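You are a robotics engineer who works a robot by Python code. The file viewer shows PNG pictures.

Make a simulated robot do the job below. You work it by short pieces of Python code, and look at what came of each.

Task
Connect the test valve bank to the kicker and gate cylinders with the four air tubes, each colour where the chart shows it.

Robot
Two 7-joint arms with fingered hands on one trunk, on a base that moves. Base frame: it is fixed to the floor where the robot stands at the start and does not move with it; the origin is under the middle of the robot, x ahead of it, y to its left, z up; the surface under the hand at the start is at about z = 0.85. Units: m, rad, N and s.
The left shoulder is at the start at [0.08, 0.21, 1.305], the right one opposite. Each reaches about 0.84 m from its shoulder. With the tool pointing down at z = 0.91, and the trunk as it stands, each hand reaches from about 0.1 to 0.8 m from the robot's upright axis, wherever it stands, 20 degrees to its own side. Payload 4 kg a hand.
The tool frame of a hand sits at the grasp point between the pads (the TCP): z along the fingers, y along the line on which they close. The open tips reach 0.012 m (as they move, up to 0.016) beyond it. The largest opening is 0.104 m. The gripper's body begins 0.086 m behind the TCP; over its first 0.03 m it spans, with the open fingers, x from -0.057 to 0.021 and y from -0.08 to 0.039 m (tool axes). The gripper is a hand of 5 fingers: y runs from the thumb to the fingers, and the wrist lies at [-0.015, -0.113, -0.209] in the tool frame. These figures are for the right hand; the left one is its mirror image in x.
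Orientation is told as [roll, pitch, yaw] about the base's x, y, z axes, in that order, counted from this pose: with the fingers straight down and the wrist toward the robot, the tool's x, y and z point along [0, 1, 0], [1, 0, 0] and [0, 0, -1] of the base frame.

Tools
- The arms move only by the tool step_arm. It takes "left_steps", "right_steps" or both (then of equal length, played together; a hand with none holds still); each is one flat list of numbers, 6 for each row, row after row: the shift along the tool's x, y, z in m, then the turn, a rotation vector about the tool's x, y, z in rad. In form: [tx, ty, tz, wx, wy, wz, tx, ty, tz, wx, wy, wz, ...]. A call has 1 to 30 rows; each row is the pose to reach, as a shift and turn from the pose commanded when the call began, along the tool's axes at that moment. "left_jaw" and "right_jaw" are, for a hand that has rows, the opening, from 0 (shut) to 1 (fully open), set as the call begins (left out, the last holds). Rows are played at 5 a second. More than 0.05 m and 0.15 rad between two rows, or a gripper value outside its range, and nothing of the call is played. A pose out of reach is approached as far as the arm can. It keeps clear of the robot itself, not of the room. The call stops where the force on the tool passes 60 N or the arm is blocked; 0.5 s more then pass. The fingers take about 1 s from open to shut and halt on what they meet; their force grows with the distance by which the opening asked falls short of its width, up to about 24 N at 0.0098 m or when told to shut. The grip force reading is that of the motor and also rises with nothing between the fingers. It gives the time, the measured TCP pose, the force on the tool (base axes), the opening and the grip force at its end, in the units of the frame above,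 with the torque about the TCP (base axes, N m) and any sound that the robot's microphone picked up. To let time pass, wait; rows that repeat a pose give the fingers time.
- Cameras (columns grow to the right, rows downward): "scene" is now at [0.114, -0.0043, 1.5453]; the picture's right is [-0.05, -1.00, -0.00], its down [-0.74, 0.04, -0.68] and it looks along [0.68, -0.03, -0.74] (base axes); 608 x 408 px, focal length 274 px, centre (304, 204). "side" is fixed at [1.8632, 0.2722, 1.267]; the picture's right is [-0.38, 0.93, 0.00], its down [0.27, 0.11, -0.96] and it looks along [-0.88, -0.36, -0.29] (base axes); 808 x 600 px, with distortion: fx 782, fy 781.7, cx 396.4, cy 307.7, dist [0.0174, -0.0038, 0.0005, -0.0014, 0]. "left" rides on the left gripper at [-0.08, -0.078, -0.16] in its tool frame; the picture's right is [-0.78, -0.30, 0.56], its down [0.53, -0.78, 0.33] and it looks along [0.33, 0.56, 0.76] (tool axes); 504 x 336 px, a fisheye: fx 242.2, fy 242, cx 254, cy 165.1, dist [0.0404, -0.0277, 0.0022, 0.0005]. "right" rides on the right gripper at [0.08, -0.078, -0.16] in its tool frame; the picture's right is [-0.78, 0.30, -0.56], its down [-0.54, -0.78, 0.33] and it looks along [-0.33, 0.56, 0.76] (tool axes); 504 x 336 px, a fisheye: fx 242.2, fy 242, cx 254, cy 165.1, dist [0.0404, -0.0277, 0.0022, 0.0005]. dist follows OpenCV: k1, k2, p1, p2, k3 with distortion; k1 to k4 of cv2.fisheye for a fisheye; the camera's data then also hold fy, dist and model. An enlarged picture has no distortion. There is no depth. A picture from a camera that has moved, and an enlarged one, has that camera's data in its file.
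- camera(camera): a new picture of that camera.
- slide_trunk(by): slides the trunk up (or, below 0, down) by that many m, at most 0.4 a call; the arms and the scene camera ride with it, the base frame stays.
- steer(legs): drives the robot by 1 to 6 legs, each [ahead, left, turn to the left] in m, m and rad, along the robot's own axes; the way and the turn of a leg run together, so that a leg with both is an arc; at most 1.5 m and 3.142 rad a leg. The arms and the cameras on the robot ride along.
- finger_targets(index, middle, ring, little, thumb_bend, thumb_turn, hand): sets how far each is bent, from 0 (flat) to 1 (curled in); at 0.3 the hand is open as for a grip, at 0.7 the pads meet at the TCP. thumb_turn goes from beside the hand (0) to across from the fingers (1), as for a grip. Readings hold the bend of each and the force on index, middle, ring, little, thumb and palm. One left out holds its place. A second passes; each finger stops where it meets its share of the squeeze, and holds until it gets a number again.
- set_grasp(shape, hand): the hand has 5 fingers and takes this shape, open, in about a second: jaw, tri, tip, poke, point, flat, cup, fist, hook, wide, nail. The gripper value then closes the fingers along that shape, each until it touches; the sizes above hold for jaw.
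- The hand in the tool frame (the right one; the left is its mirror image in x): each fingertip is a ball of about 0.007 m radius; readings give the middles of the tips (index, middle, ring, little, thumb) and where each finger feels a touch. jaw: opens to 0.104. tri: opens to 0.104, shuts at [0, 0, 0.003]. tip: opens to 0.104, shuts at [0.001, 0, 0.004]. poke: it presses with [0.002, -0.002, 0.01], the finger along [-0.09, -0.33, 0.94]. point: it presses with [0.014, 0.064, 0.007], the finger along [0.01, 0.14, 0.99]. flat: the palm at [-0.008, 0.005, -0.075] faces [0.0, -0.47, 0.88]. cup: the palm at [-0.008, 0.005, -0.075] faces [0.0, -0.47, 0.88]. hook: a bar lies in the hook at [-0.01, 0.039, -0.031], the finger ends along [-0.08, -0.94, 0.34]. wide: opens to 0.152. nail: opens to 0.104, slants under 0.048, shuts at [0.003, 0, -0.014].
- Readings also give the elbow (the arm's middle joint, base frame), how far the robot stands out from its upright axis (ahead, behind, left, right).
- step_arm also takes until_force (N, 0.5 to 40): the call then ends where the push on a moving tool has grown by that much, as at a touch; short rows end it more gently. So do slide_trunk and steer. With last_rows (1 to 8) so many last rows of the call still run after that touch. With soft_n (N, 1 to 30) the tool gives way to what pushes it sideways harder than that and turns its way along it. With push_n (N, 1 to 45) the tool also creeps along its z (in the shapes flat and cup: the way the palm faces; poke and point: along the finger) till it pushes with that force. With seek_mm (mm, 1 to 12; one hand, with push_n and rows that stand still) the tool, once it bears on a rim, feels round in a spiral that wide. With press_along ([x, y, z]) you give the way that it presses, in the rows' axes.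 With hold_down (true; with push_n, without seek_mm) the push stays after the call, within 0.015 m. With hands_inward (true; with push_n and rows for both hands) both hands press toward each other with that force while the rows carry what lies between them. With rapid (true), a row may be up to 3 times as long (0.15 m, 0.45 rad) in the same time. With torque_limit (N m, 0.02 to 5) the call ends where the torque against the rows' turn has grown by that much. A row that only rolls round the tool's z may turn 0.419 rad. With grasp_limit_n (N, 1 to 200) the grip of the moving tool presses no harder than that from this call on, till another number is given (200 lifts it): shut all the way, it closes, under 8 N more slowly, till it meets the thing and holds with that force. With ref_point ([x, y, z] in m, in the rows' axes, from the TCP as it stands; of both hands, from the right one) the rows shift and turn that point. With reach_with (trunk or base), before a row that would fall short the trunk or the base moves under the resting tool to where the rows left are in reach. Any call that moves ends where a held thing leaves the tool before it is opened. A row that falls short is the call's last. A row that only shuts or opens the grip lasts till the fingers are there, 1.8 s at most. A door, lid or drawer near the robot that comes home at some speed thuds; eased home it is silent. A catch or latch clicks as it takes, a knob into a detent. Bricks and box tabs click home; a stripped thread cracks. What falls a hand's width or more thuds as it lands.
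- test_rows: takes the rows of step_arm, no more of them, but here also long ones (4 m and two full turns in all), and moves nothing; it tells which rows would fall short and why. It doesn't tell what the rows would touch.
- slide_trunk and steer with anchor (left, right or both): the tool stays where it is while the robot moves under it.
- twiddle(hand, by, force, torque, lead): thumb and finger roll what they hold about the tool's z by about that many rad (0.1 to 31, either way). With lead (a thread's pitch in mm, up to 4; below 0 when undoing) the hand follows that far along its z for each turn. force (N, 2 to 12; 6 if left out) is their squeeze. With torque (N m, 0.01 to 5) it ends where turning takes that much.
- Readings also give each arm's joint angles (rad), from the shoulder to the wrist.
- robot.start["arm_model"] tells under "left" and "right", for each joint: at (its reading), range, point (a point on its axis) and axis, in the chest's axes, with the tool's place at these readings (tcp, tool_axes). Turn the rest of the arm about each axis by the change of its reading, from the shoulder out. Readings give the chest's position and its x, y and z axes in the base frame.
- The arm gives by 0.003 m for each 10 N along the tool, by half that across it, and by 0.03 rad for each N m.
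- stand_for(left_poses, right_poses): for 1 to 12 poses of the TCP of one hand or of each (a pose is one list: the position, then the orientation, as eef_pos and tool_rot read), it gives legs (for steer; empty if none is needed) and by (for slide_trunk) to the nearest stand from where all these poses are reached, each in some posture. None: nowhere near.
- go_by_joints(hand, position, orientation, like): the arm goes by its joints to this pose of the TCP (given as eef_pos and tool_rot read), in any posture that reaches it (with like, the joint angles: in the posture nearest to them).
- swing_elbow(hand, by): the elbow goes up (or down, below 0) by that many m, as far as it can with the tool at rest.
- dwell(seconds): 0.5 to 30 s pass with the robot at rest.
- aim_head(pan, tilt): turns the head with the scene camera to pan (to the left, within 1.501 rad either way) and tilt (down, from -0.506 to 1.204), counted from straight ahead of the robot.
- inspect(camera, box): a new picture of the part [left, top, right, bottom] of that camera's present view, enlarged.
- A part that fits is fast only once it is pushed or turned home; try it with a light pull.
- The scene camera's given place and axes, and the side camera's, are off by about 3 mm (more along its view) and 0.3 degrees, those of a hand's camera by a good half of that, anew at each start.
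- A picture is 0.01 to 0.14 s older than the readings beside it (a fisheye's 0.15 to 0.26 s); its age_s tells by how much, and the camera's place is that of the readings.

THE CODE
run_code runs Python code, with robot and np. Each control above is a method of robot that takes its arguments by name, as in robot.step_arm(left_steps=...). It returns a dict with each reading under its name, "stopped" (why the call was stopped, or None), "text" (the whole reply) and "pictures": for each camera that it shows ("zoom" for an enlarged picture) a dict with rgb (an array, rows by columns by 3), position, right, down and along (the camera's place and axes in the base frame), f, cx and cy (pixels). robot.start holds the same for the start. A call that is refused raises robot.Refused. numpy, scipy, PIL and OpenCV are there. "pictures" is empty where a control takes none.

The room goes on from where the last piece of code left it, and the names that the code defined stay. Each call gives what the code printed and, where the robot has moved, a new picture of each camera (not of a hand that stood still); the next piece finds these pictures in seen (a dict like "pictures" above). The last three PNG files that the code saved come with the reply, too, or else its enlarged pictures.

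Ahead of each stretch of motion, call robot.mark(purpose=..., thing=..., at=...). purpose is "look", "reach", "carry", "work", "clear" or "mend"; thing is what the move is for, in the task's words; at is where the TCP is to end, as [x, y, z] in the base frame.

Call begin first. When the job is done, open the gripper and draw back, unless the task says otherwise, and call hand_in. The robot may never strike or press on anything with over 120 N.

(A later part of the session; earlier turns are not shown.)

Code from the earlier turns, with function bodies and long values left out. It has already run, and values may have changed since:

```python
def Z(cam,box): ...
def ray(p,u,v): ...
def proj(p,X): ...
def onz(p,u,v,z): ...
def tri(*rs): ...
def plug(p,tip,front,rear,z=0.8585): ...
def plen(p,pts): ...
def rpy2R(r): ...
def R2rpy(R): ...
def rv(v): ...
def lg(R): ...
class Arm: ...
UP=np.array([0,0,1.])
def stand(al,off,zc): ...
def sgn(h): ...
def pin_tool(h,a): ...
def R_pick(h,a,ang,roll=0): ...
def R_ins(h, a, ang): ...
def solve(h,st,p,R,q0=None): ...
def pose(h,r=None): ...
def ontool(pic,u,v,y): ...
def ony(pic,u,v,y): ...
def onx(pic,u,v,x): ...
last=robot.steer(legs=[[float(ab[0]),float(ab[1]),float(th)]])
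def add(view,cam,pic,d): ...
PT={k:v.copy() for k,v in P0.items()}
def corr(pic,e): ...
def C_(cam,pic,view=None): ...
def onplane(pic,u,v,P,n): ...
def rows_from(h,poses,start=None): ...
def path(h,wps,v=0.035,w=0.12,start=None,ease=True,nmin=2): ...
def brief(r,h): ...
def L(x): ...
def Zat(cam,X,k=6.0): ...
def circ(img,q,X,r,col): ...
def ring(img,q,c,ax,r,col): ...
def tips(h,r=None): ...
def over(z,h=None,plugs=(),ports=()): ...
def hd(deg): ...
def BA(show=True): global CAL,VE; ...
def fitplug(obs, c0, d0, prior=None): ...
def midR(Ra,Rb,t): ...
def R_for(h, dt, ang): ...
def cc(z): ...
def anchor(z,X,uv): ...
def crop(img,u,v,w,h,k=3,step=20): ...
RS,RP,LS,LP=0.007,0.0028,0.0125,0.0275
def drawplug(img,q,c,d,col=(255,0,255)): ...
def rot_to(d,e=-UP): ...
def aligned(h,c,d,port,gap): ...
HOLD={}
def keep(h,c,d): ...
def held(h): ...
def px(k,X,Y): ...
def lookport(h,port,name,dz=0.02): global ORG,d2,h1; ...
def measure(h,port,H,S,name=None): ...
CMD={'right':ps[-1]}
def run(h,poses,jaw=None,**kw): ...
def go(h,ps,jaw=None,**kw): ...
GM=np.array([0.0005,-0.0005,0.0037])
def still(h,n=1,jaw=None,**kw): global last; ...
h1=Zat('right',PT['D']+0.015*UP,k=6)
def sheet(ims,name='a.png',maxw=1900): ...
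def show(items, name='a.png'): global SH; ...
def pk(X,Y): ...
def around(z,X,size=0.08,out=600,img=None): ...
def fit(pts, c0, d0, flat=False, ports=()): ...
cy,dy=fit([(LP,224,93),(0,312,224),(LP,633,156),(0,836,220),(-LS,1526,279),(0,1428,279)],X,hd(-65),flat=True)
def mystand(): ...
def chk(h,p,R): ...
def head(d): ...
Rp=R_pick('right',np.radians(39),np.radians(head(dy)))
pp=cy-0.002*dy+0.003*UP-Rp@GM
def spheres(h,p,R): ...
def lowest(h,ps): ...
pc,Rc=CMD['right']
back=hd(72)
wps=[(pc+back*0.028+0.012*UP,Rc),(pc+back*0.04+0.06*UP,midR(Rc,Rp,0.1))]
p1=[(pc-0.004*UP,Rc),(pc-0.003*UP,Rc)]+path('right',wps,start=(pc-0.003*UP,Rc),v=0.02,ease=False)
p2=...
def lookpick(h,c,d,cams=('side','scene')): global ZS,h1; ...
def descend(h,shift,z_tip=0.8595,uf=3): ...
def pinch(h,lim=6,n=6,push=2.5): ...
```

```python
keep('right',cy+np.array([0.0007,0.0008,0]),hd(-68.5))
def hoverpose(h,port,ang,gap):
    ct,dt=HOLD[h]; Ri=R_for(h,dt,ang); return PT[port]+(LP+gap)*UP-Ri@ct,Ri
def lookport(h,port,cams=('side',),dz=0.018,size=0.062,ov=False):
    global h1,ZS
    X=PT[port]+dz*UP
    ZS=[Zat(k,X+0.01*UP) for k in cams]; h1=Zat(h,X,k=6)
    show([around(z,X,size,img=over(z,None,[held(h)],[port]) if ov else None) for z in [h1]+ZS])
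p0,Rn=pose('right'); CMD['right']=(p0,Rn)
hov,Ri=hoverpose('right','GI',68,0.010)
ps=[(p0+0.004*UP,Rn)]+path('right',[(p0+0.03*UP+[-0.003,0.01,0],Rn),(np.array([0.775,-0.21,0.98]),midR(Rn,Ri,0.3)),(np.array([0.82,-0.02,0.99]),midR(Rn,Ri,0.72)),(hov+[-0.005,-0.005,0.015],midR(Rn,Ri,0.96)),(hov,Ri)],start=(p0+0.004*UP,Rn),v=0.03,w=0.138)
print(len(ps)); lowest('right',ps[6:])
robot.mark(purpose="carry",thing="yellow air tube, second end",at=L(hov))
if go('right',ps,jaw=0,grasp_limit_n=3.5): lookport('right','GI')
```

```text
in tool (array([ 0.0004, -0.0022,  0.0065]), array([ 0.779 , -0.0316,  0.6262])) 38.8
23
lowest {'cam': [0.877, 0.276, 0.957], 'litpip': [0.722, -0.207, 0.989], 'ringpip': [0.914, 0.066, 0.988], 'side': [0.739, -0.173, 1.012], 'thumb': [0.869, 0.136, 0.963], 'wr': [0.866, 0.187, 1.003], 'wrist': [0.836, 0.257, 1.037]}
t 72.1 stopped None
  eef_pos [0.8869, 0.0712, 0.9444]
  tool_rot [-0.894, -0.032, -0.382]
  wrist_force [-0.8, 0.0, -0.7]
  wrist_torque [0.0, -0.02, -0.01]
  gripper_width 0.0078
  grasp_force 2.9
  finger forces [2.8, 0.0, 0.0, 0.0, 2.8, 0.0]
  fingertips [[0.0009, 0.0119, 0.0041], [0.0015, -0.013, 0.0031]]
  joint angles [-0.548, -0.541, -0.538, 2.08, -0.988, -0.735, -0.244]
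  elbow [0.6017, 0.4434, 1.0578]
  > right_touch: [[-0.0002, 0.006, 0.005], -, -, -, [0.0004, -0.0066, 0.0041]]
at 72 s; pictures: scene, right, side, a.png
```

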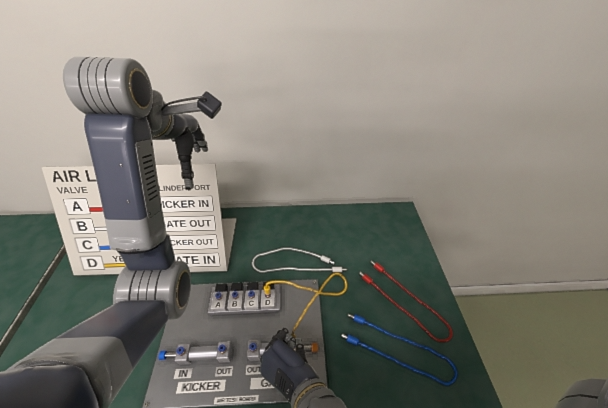

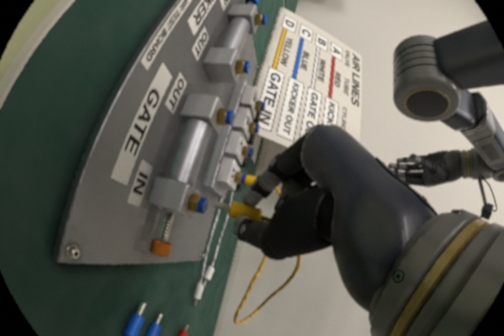

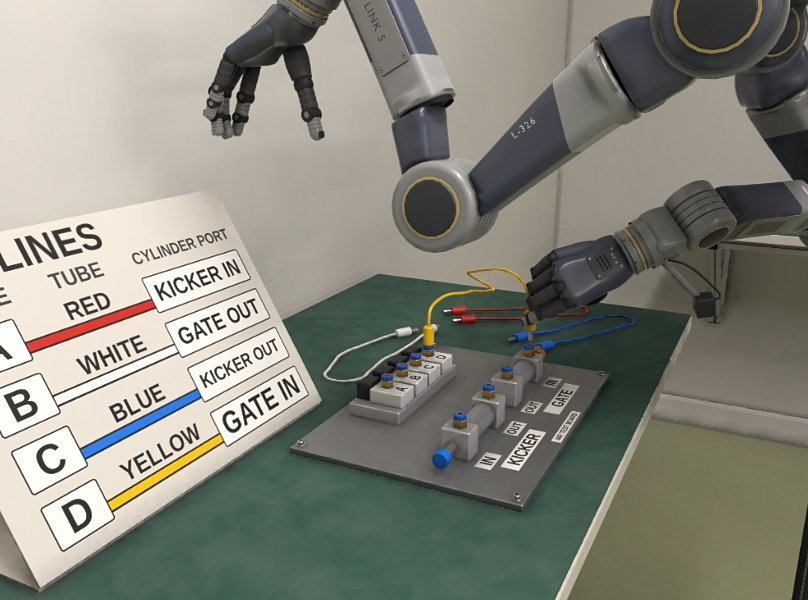

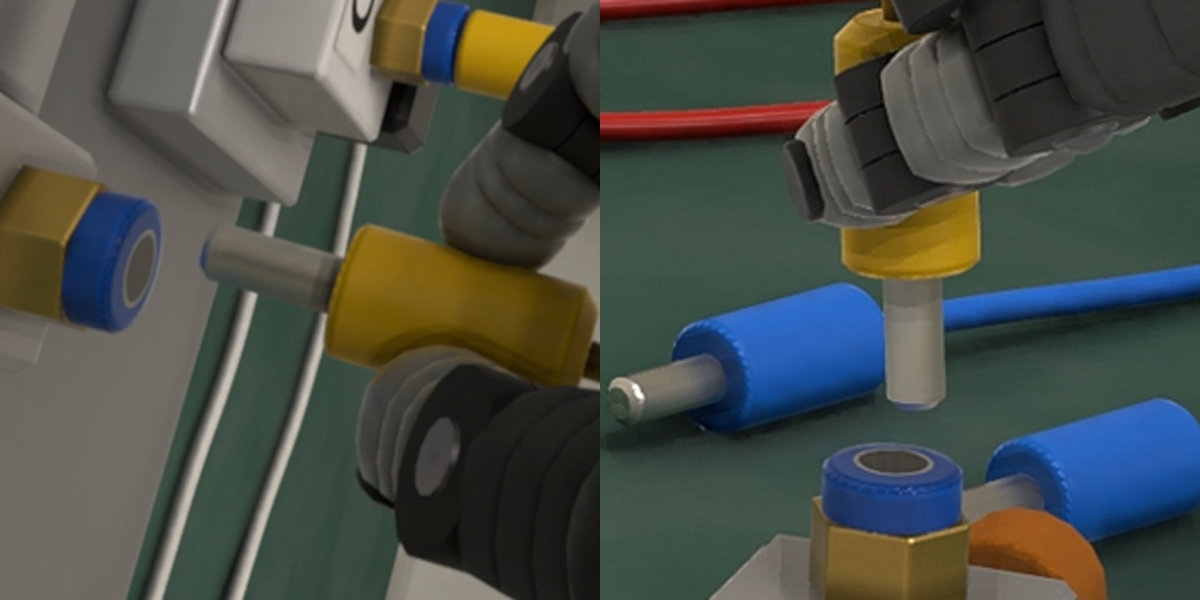

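```python
def meas(h,port,Hp,Sp):
    pts=[];ports=[]
    for P_ in(Hp,Sp):
        if P_[0] is not None: ports.append((port,*P_[0]))
        pts+=[(s,*uv) for s,uv in zip((LP,LS,-LS),P_[1:]) if uv is not None]
    c,d=fit(pts,*held(h),ports=ports); print('tip-port mm',((c+LP*d-PT[port])*1000).round(1),'tilt',np.degrees(np.arccos(-d[2])).round(1)); keep(h,c,d)
    return c,d
c,d=meas('right','GI',[(141,268),(209,252),(345,293),(590,357)],[(893,461),(916,402),(911,258),None])
```

```text
anchor right [0.1 3.8]
anchor side [-0.3 -2.1]
c [0.8854 0.0668 0.9412] d [ 0.0369  0.0978 -0.9945] heading 69.3 pitch -84.0 res mm [ 0.2  0.2  0.4 -0.1 -0.5 -0.   0.1 -0.1  0.   0.2]
tip-port mm [3.  2.8 8. ] tilt 6.0
in tool (array([-0.0004,  0.0001,  0.0056]), array([ 0.8403, -0.034 ,  0.5411])) 32.8
at 72 s; pictures: none, as the robot has not moved
```

```python
def align(h,port,gap=0.0025):
    c,d=held(h); CMD[h]=pose(h)
    ps=path(h,[aligned(h,c,d,port,gap)],v=0.005,w=0.05,ease=False)
    return go(h,ps)
if align('right','GI'): lookport('right','GI',dz=0.015,size=0.055)
```

```text
t 73.2 stopped None
  eef_pos [0.8854, 0.0722, 0.94]
  tool_rot [-0.992, -0.037, -0.379]
  wrist_force [0.0, -0.5, 0.1]
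  wrist_torque [0.0, -0.01, 0.0]
  gripper_width 0.0078
  grasp_force 3.5
  finger forces [3.0, 0.1, 0.1, 0.0, 2.8, 0.0]
  fingertips [[0.0009, 0.0119, 0.0041], [0.0015, -0.013, 0.0031]]
  joint angles [-0.536, -0.572, -0.559, 2.011, -1.232, -0.674, -0.082]
  elbow [0.5953, 0.4549, 1.0628]
  > right_touch: [[0.0004, 0.0059, 0.0047], -, -, -, [-0.0001, -0.0068, 0.0035]]
at 73 s; pictures: scene, right, side, a.png
```

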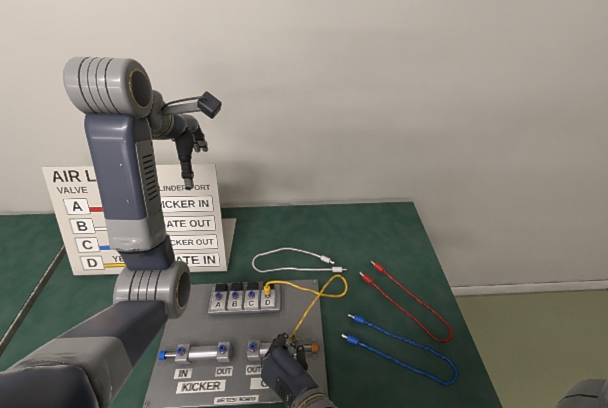

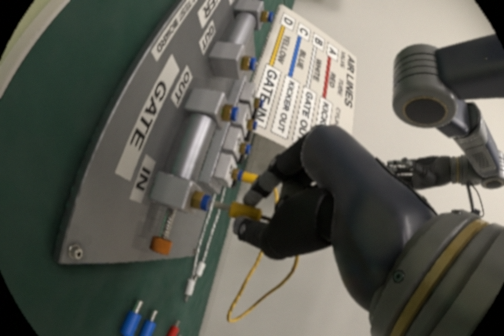

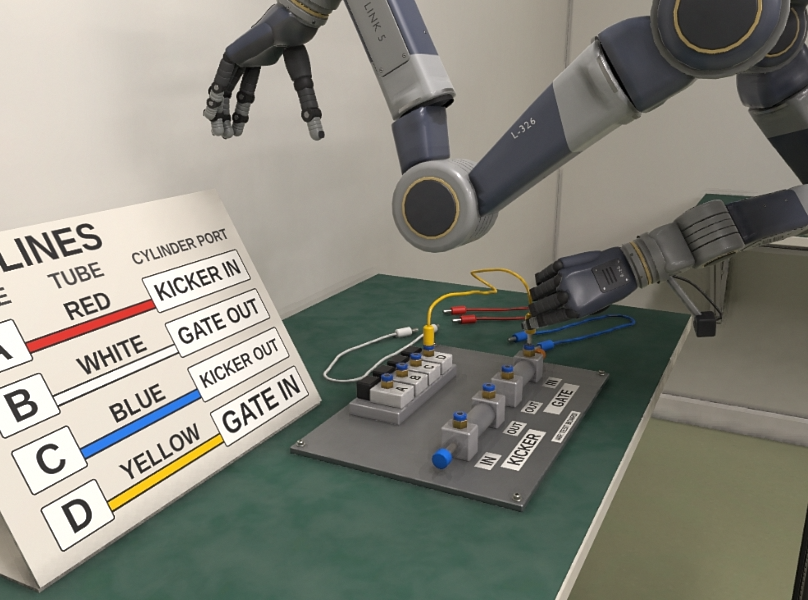

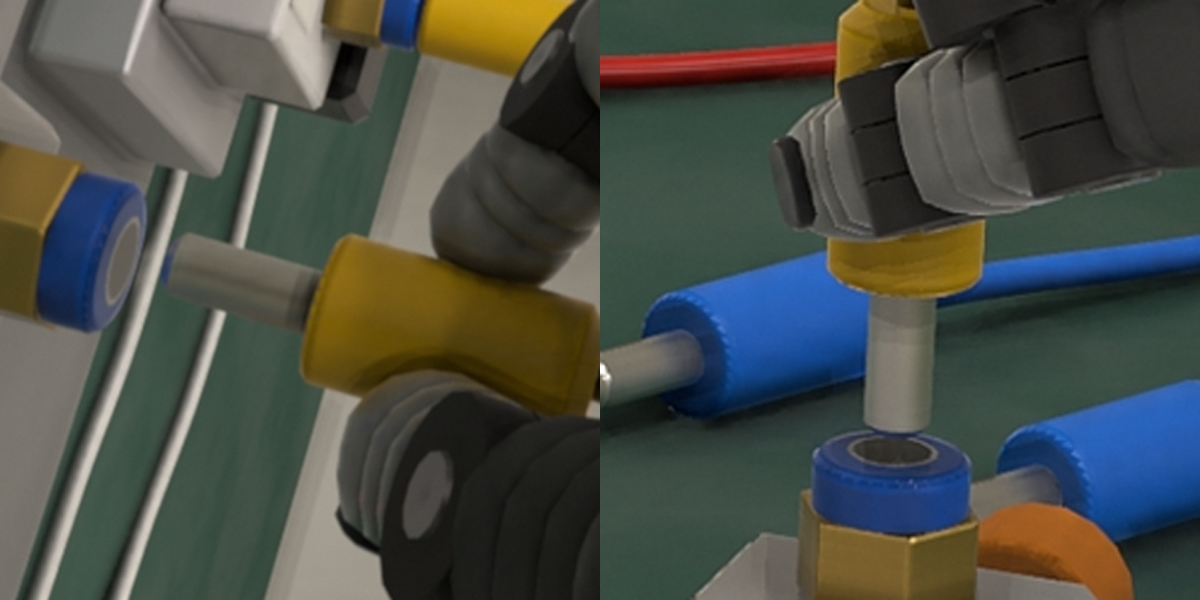

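```python
c,d=meas('right','GI',[(124,262),(169,263),(319,310),None],[(893,451),(897,428),(904,274),None])
def feed(h,port,uf=3.5,depth=0.0095):
    c,d=held(h); CMD[h]=pose(h); pa,Ra=aligned(h,c,d,port,0.0)
    g0=(c+LP*d-PT[port])[2]
    gs=[max(0.001,g0-0.001),0.0005]+list(-np.linspace(0.002,depth,4))
    robot.mark(purpose="work",thing="air tube into port "+port,at=L(pa-0.015*UP))
    r=run(h,[(pa+g*UP,Ra) for g in gs],until_force=uf); print('depth',round(pa[2]-pose(h)[0][2],4)); return r
if np.linalg.norm((c+LP*d-PT['GI'])[:2])<0.0025:
    feed('right','GI'); lookport('right','GI',dz=0.012,size=0.055)
```

```text
anchor right [-14.6   1.8]
anchor side [-0.1 -2.2]
c [0.8837 0.067  0.9366] d [ 0.0315  0.0041 -0.9995] heading 7.4 pitch -88.2 res mm [-0.8 -0.4 -0.4 -0.4 -0.1 -0.6  0.  -0.8]
tip-port mm [1.2 0.3 3.3] tilt 1.8
in tool (array([-0.0002,  0.0002,  0.0064]), array([ 0.8454, -0.0092,  0.534 ])) 32.3
t 75.1 stopped stopped in row 6 (right hand): the force on the tool changed by as much as was asked; the commanded pose now lies on the row's line, as far along as the tool got
  eef_pos [0.8856, 0.0717, 0.9322]
  tool_rot [-1.011, -0.006, -0.38]
  wrist_force [-0.4, -0.3, -1.7]
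  wrist_torque [0.03, 0.02, -0.01]
  gripper_width 0.0075
  grasp_force 2.9
  finger forces [2.5, 0.0, 0.0, 0.0, 2.4, 0.0]
  fingertips [[0.001, 0.0106, 0.0035], [0.0023, -0.0126, 0.0031]]
  joint angles [-0.532, -0.564, -0.564, 1.977, -1.264, -0.686, -0.072]
  elbow [0.5985, 0.45, 1.0582]
  > right_touch: [[0.0014, 0.0061, 0.0045], -, -, -, [0.0012, -0.0063, 0.0053]]
depth 0.0044
at 75 s; pictures: scene, right, side, a.png
```

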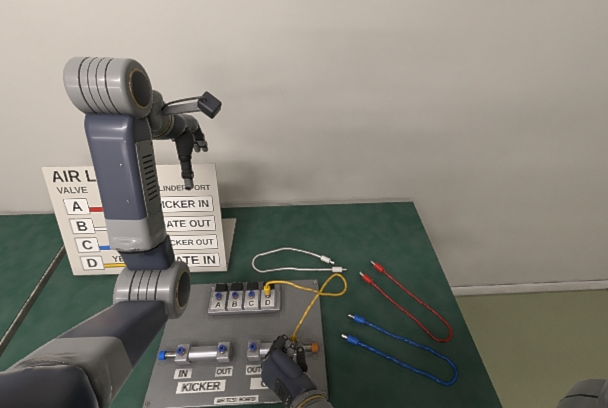

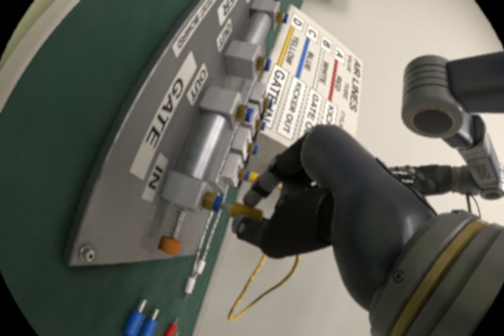

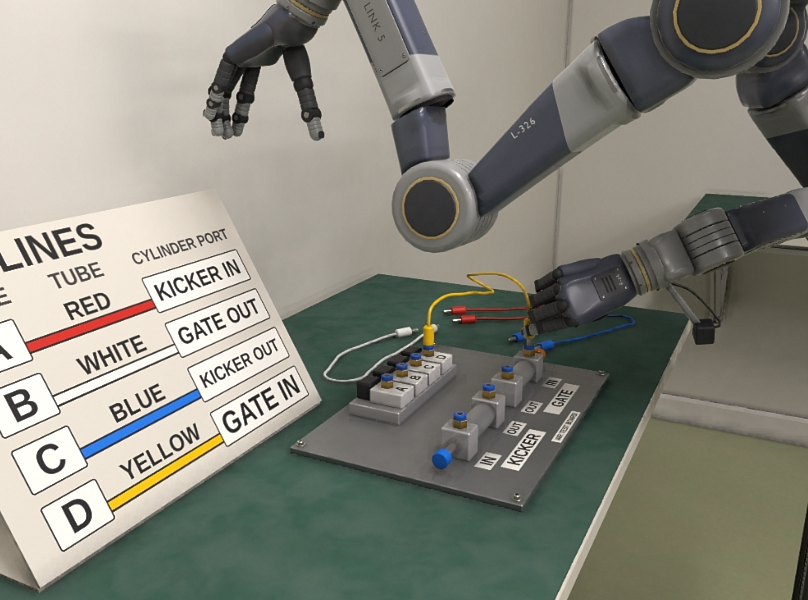

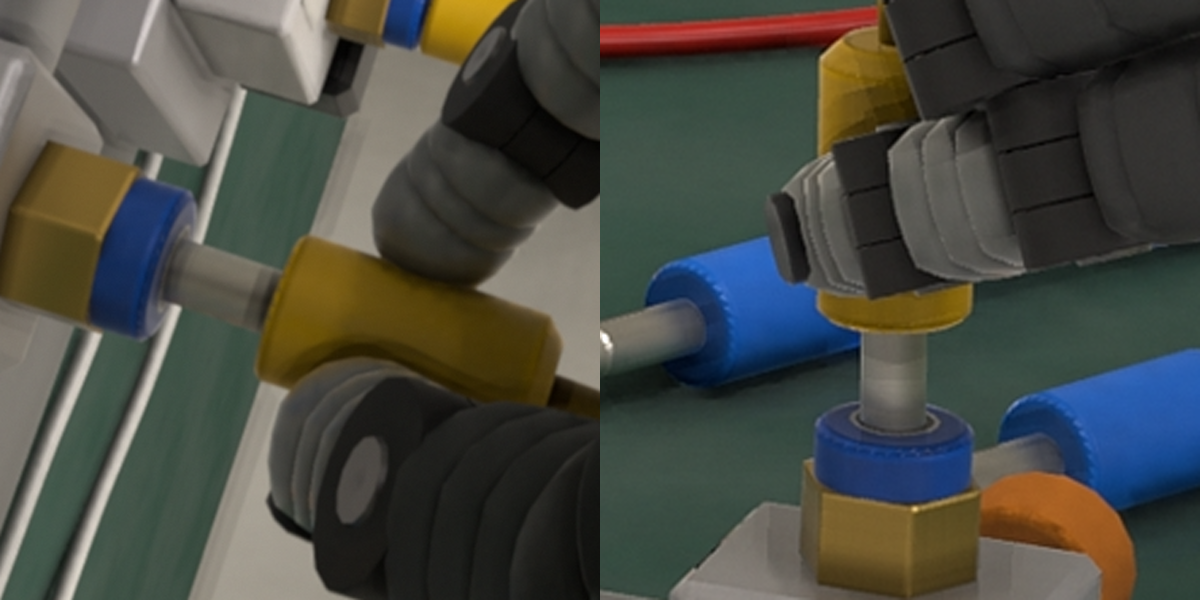

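```python
def press(h,ang,uf=21,total=0.036,wait=3,side=0.04,**kw):
    p0,Rn=pose(h); CMD[h]=(p0,Rn)
    gs=[0.0003]*wait+list(np.arange(0.003,total+1e-4,0.003))
    r=run(h,[(p0-g*UP+hd(ang)*side*max(0,g-0.006),Rn) for g in gs],until_force=uf,**kw); print('went',round(p0[2]-pose(h)[0][2],4)); return r
press('right',68,jaw=0,grasp_limit_n=200)
lookport('right','GI',dz=0.012,size=0.055)
```

```text
t 78.3 stopped None
  eef_pos [0.8894, 0.0766, 0.9022]
  tool_rot [-1.017, -0.012, -0.375]
  wrist_force [1.5, 11.0, 12.3]
  wrist_torque [-0.04, -0.02, -0.08]
  gripper_width 0.0067
  grasp_force 5.3
  finger forces [10.3, 0.1, 0.0, 0.0, 9.5, 0.0]
  fingertips [[0.0028, 0.0048, 0.0027], [-0.0013, -0.0083, 0.0024]]
  joint angles [-0.534, -0.557, -0.546, 1.868, -1.382, -0.641, 0.091]
  elbow [0.5953, 0.4468, 1.0584]
  > right_touch: [[0.0014, 0.0047, 0.0086], -, -, -, [-0.0024, -0.0053, 0.0066]]
went 0.03
at 78 s; pictures: scene, right, side, a.png
```

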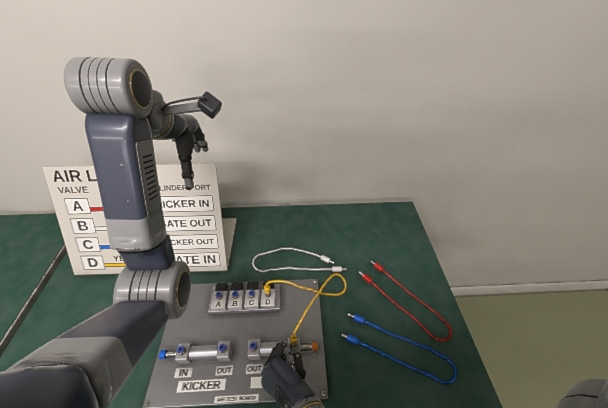

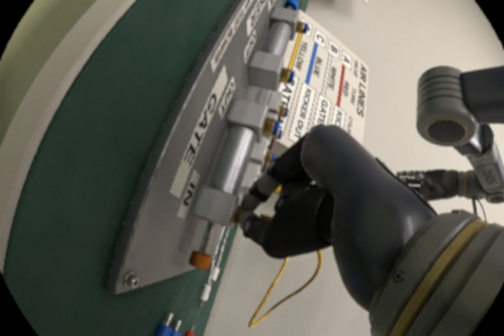

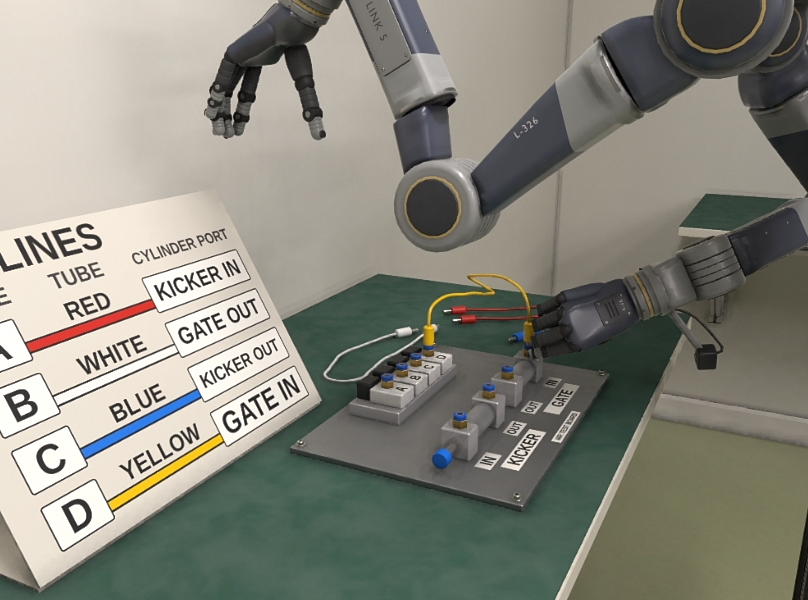

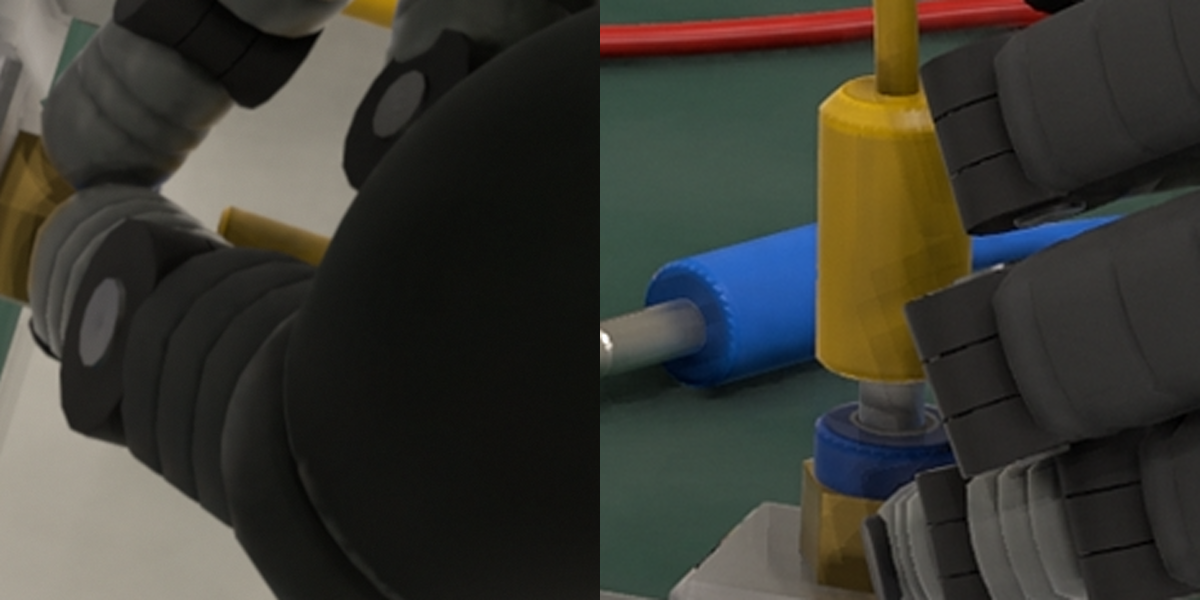

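```python
def shoulder_pose(h,port,ang,a=38,hgt=0.041,bias=0.001):
    Rt=R_ins(h,np.radians(a),np.radians(ang)); Gm=GM*[sgn(h),1,1]
    return PT[port]+hgt*UP-Rt@Gm-bias*Rt[:,1],Rt
pc,Rc=CMD['right']; pm,Rm=pose('right')
pt,Rt=shoulder_pose('right','GI',68)
b=hd(68)
robot.mark(purpose="mend",thing="yellow air tube into gate IN",at=L(pt))
ps=[(pm+0.002*b+0.002*UP,Rc),(pm+0.003*b+0.012*UP,Rc),(pm+0.003*b+0.026*UP,midR(Rc,Rt,0.4)),(pt+0.003*b,midR(Rc,Rt,0.85)),(pt,Rt)]
run('right',ps,jaw=0.17)
h1=Zat('right',PT['GI']+0.03*UP,k=5); d2=Zat('side',PT['GI']+0.03*UP)
show([around(z,PT['GI']+0.028*UP,0.075,img=over(z,'right',[],['GI'])) for z in(h1,d2)]); T=tips('right'); print((T[0]+T[1])/2-PT['GI'])
```

```text
t 80.4 stopped None
  eef_pos [0.8843, 0.0697, 0.9485]
  tool_rot [-0.91, -0.001, -0.381]
  wrist_force [0.4, -0.9, 0.1]
  wrist_torque [-0.01, 0.01, -0.01]
  gripper_width 0.0183
  grasp_force 0.0
  finger forces [0.0, 0.0, 0.0, 0.0, 0.0, 0.1]
  fingertips [[0.0008, 0.0147, 0.0042], [-0.0007, -0.0178, 0.0036]]
  joint angles [-0.524, -0.536, -0.555, 2.087, -0.977, -0.756, -0.297]
  elbow [0.603, 0.4436, 1.0568]
[-0.0017  0.0007  0.0402]
at 80 s; pictures: scene, right, side, a.png
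```

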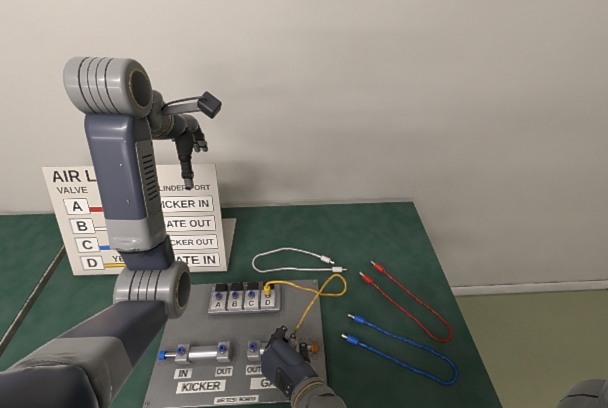

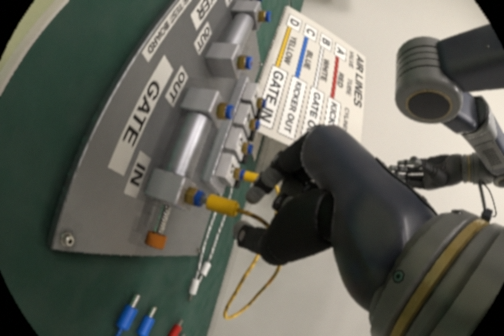

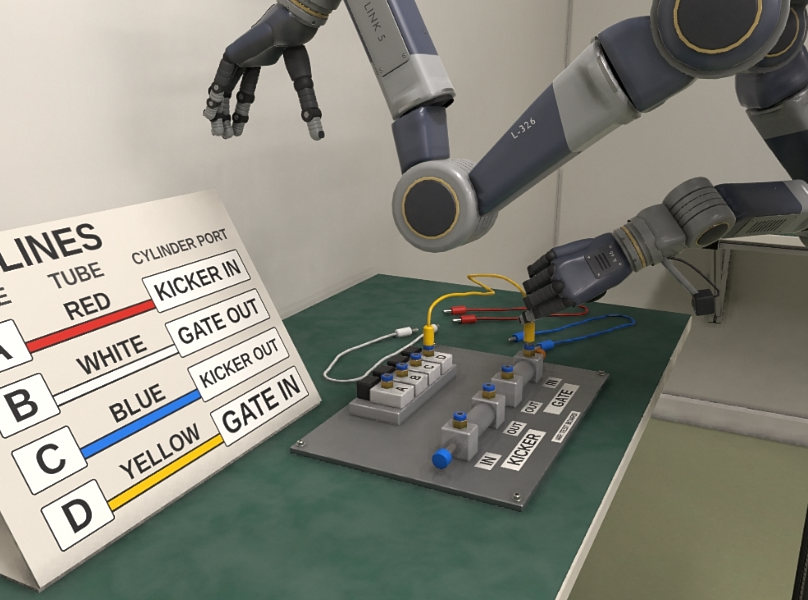

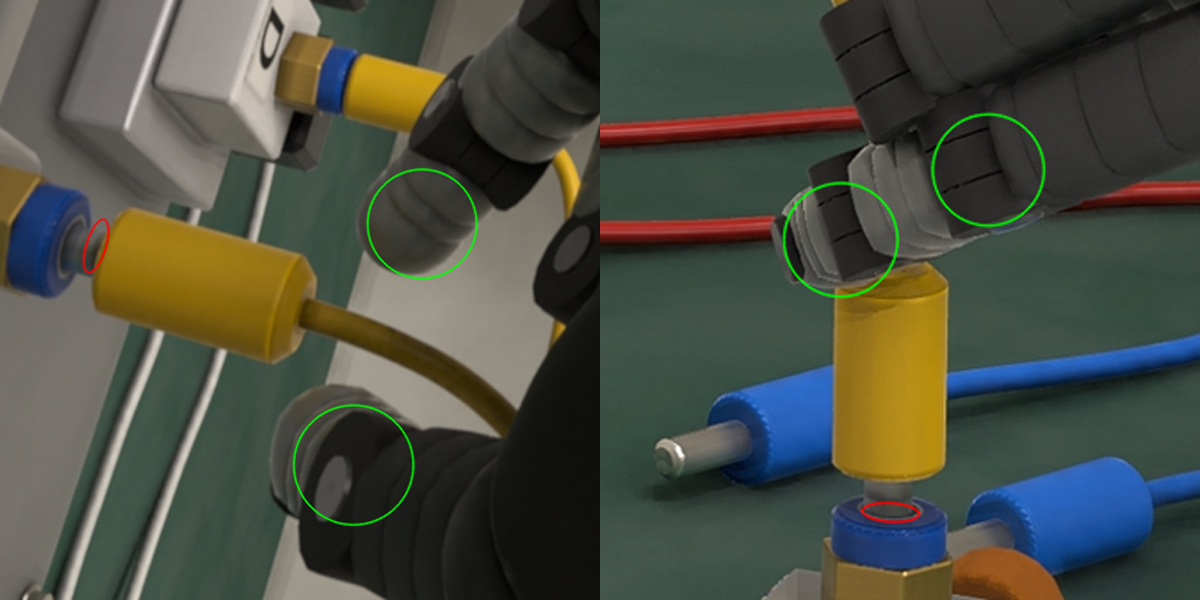

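```python
def seat(h,ang,shift=(0,0,0),uf=19,total=0.042,side=0.07,jaw=0.025):
    p0,Rn=pose(h); CMD[h]=(p0,Rn)
    e=np.array(last[h+'_elbow'])-p0; e[2]=0; e/=np.linalg.norm(e)
    gs=[0.0005,0.002]+list(np.arange(0.005,total+1e-4,0.003))
    r=run(h,[(p0+np.array(shift)-g*UP+e*side*max(0,g-0.008),Rn) for g in gs],jaw=jaw,until_force=uf); print('went',round(p0[2]-pose(h)[0][2],4)); return r
robot.mark(purpose="work",thing="yellow air tube into gate IN",at=L(PT['GI']+0.03*UP))
seat('right',68,shift=-0.0007*hd(68))
lookport('right','GI',dz=0.018,size=0.065); T=tips('right'); print(T[0]-PT['GI'],T[1]-PT['GI'])
```

```text
t 83.6 stopped stopped in row 10 (right hand): the force on the tool changed by as much as was asked; the commanded pose now lies on the row's line, as far along as the tool got
  eef_pos [0.8851, 0.0688, 0.9376]
  tool_rot [-0.916, -0.007, -0.381]
  wrist_force [0.6, 0.0, 2.7]
  wrist_torque [0.06, -0.03, 0.0]
  gripper_width 0.0001
  grasp_force 0.7
  finger forces [2.6, 0.1, 0.1, 0.0, 2.1, 0.0]
  fingertips [[0.002, 0.0107, 0.0054], [-0.001, -0.0113, 0.0036]]
  joint angles [-0.517, -0.545, -0.545, 2.049, -1.014, -0.71, -0.25]
  elbow [0.603, 0.4455, 1.0568]
  > right_touch: [[0.0031, 0.005, 0.007], -, -, -, [0.0017, -0.0053, 0.0057]]
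SOUND heard snap
went 0.0109
[ 0.0105 -0.0048  0.0269] [-0.0101  0.003   0.0303]
at 84 s; pictures: scene, right, side, a.png
```

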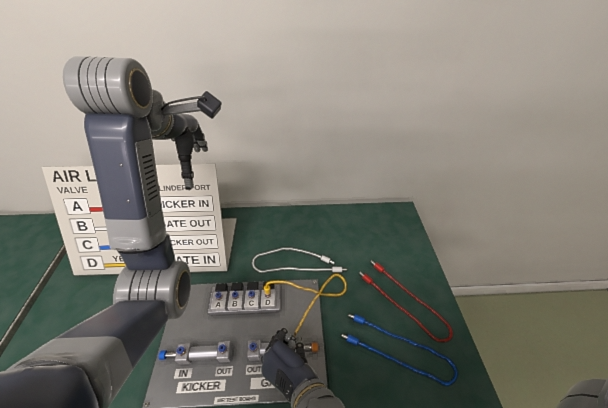

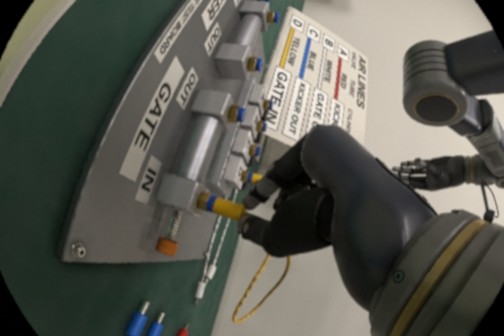

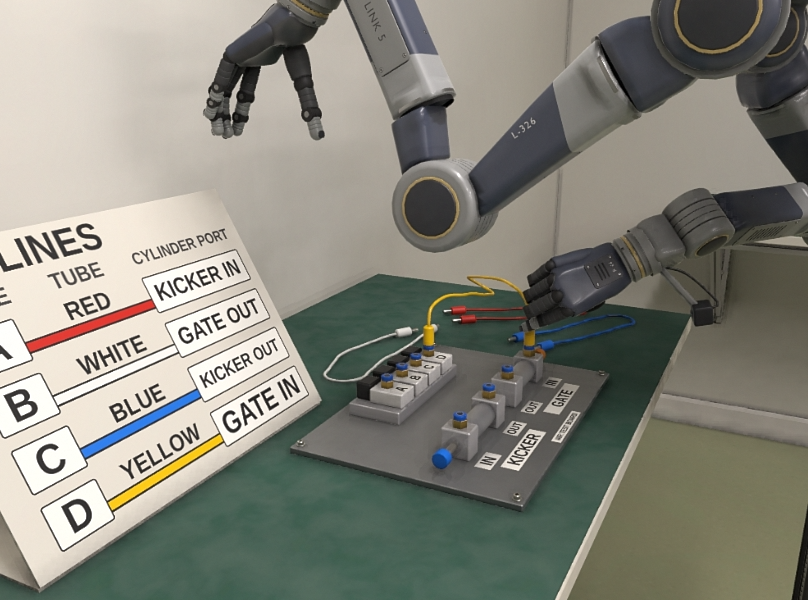

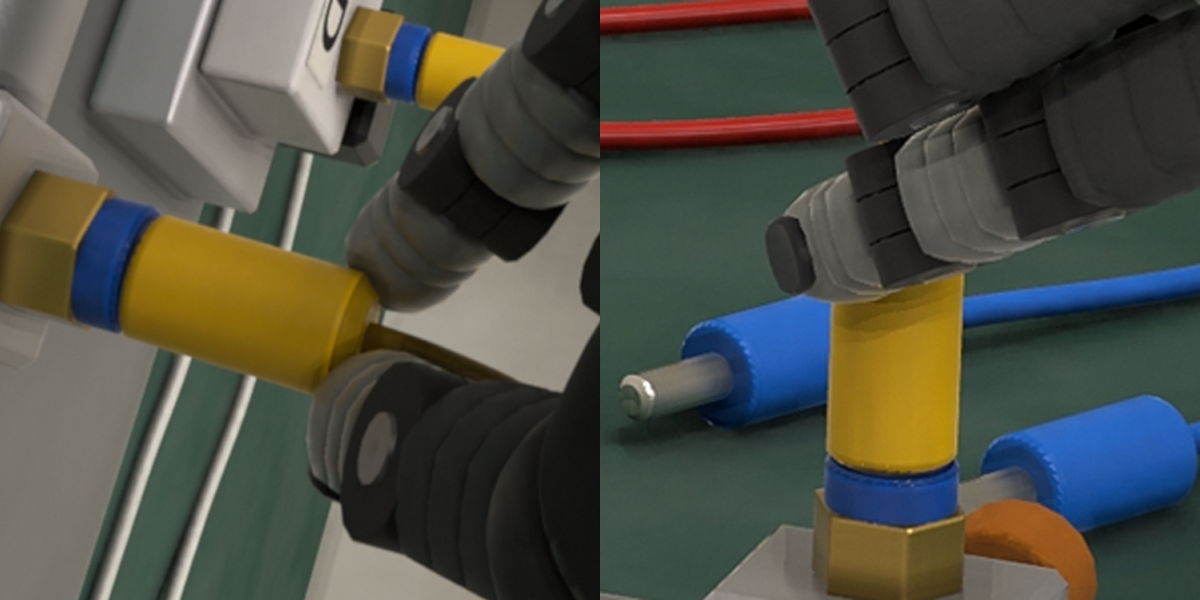

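```python
def tug(h,port):
    p0,Rn=pose(h); CMD[h]=(p0,Rn); T=tips(h); m=(T[0]+T[1])/2
    sh=np.clip(PT[port]+0.018*UP-m,[-.002,-.002,-.013],[.002,.002,0])
    run(h,[(p0+0.2*sh,Rn),(p0+0.7*sh,Rn),(p0+sh,Rn)],jaw=0.165)
    p1=p0+sh
    r=run(h,[(p1+g*UP,Rn) for g in(0,0,0,0,0.0015,0.003,0.004)],jaw=0,grasp_limit_n=10)
    return r
robot.mark(purpose="work",thing="light pull on the yellow air tube",at=L(PT['GI']+0.022*UP))
tug('right','GI')
s2=Zat('scene',np.array([0.80,-0.12,0.87]),k=4); d2=Zat('side',np.array([0.80,-0.08,0.91]),k=4); l2=Zat('left',np.array([0.77,-0.14,0.86]),k=4); h1=Zat('right',PT['GI']+0.015*UP)
show([(z,None,0,0,z['rgb'].shape[1],z['rgb'].shape[0],k) for z,k in((s2,1.5),(d2,1.2),(l2,1.2),(h1,1))])
```

```text
t 85.6 stopped None
  eef_pos [0.885, 0.0697, 0.9265]
  tool_rot [-0.907, 0.003, -0.386]
  wrist_force [-0.2, 1.1, -1.2]
  wrist_torque [-0.01, 0.0, 0.06]
  gripper_width 0.0159
  grasp_force 0.1
  finger forces [0.0, 0.0, 0.1, 0.0, 0.1, 0.1]
  fingertips [[0.0011, 0.0156, 0.0054], [0.0003, -0.0167, 0.003]]
  joint angles [-0.51, -0.545, -0.539, 2.019, -1.026, -0.698, -0.227]
  elbow [0.6061, 0.4479, 1.0589]
t 88.0 stopped None
  eef_pos [0.8835, 0.0685, 0.9292]
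  tool_rot [-0.905, 0.002, -0.388]
  wrist_force [2.0, -2.0, -6.9]
  wrist_torque [-0.02, -0.04, 0.04]
  gripper_width 0.0062
  grasp_force 10.0
  finger forces [10.3, 0.1, 0.0, 0.0, 8.1, 0.1]
  fingertips [[0.0021, 0.0111, 0.005], [0.0018, -0.0133, 0.0032]]
  joint angles [-0.511, -0.545, -0.539, 2.028, -1.016, -0.705, -0.237]
  elbow [0.6068, 0.445, 1.0551]
  > right_touch: [[0.0014, 0.0063, 0.0048], -, -, -, [0.0023, -0.0068, 0.0037]]
at 88 s; pictures: scene, right, side, a.png
```

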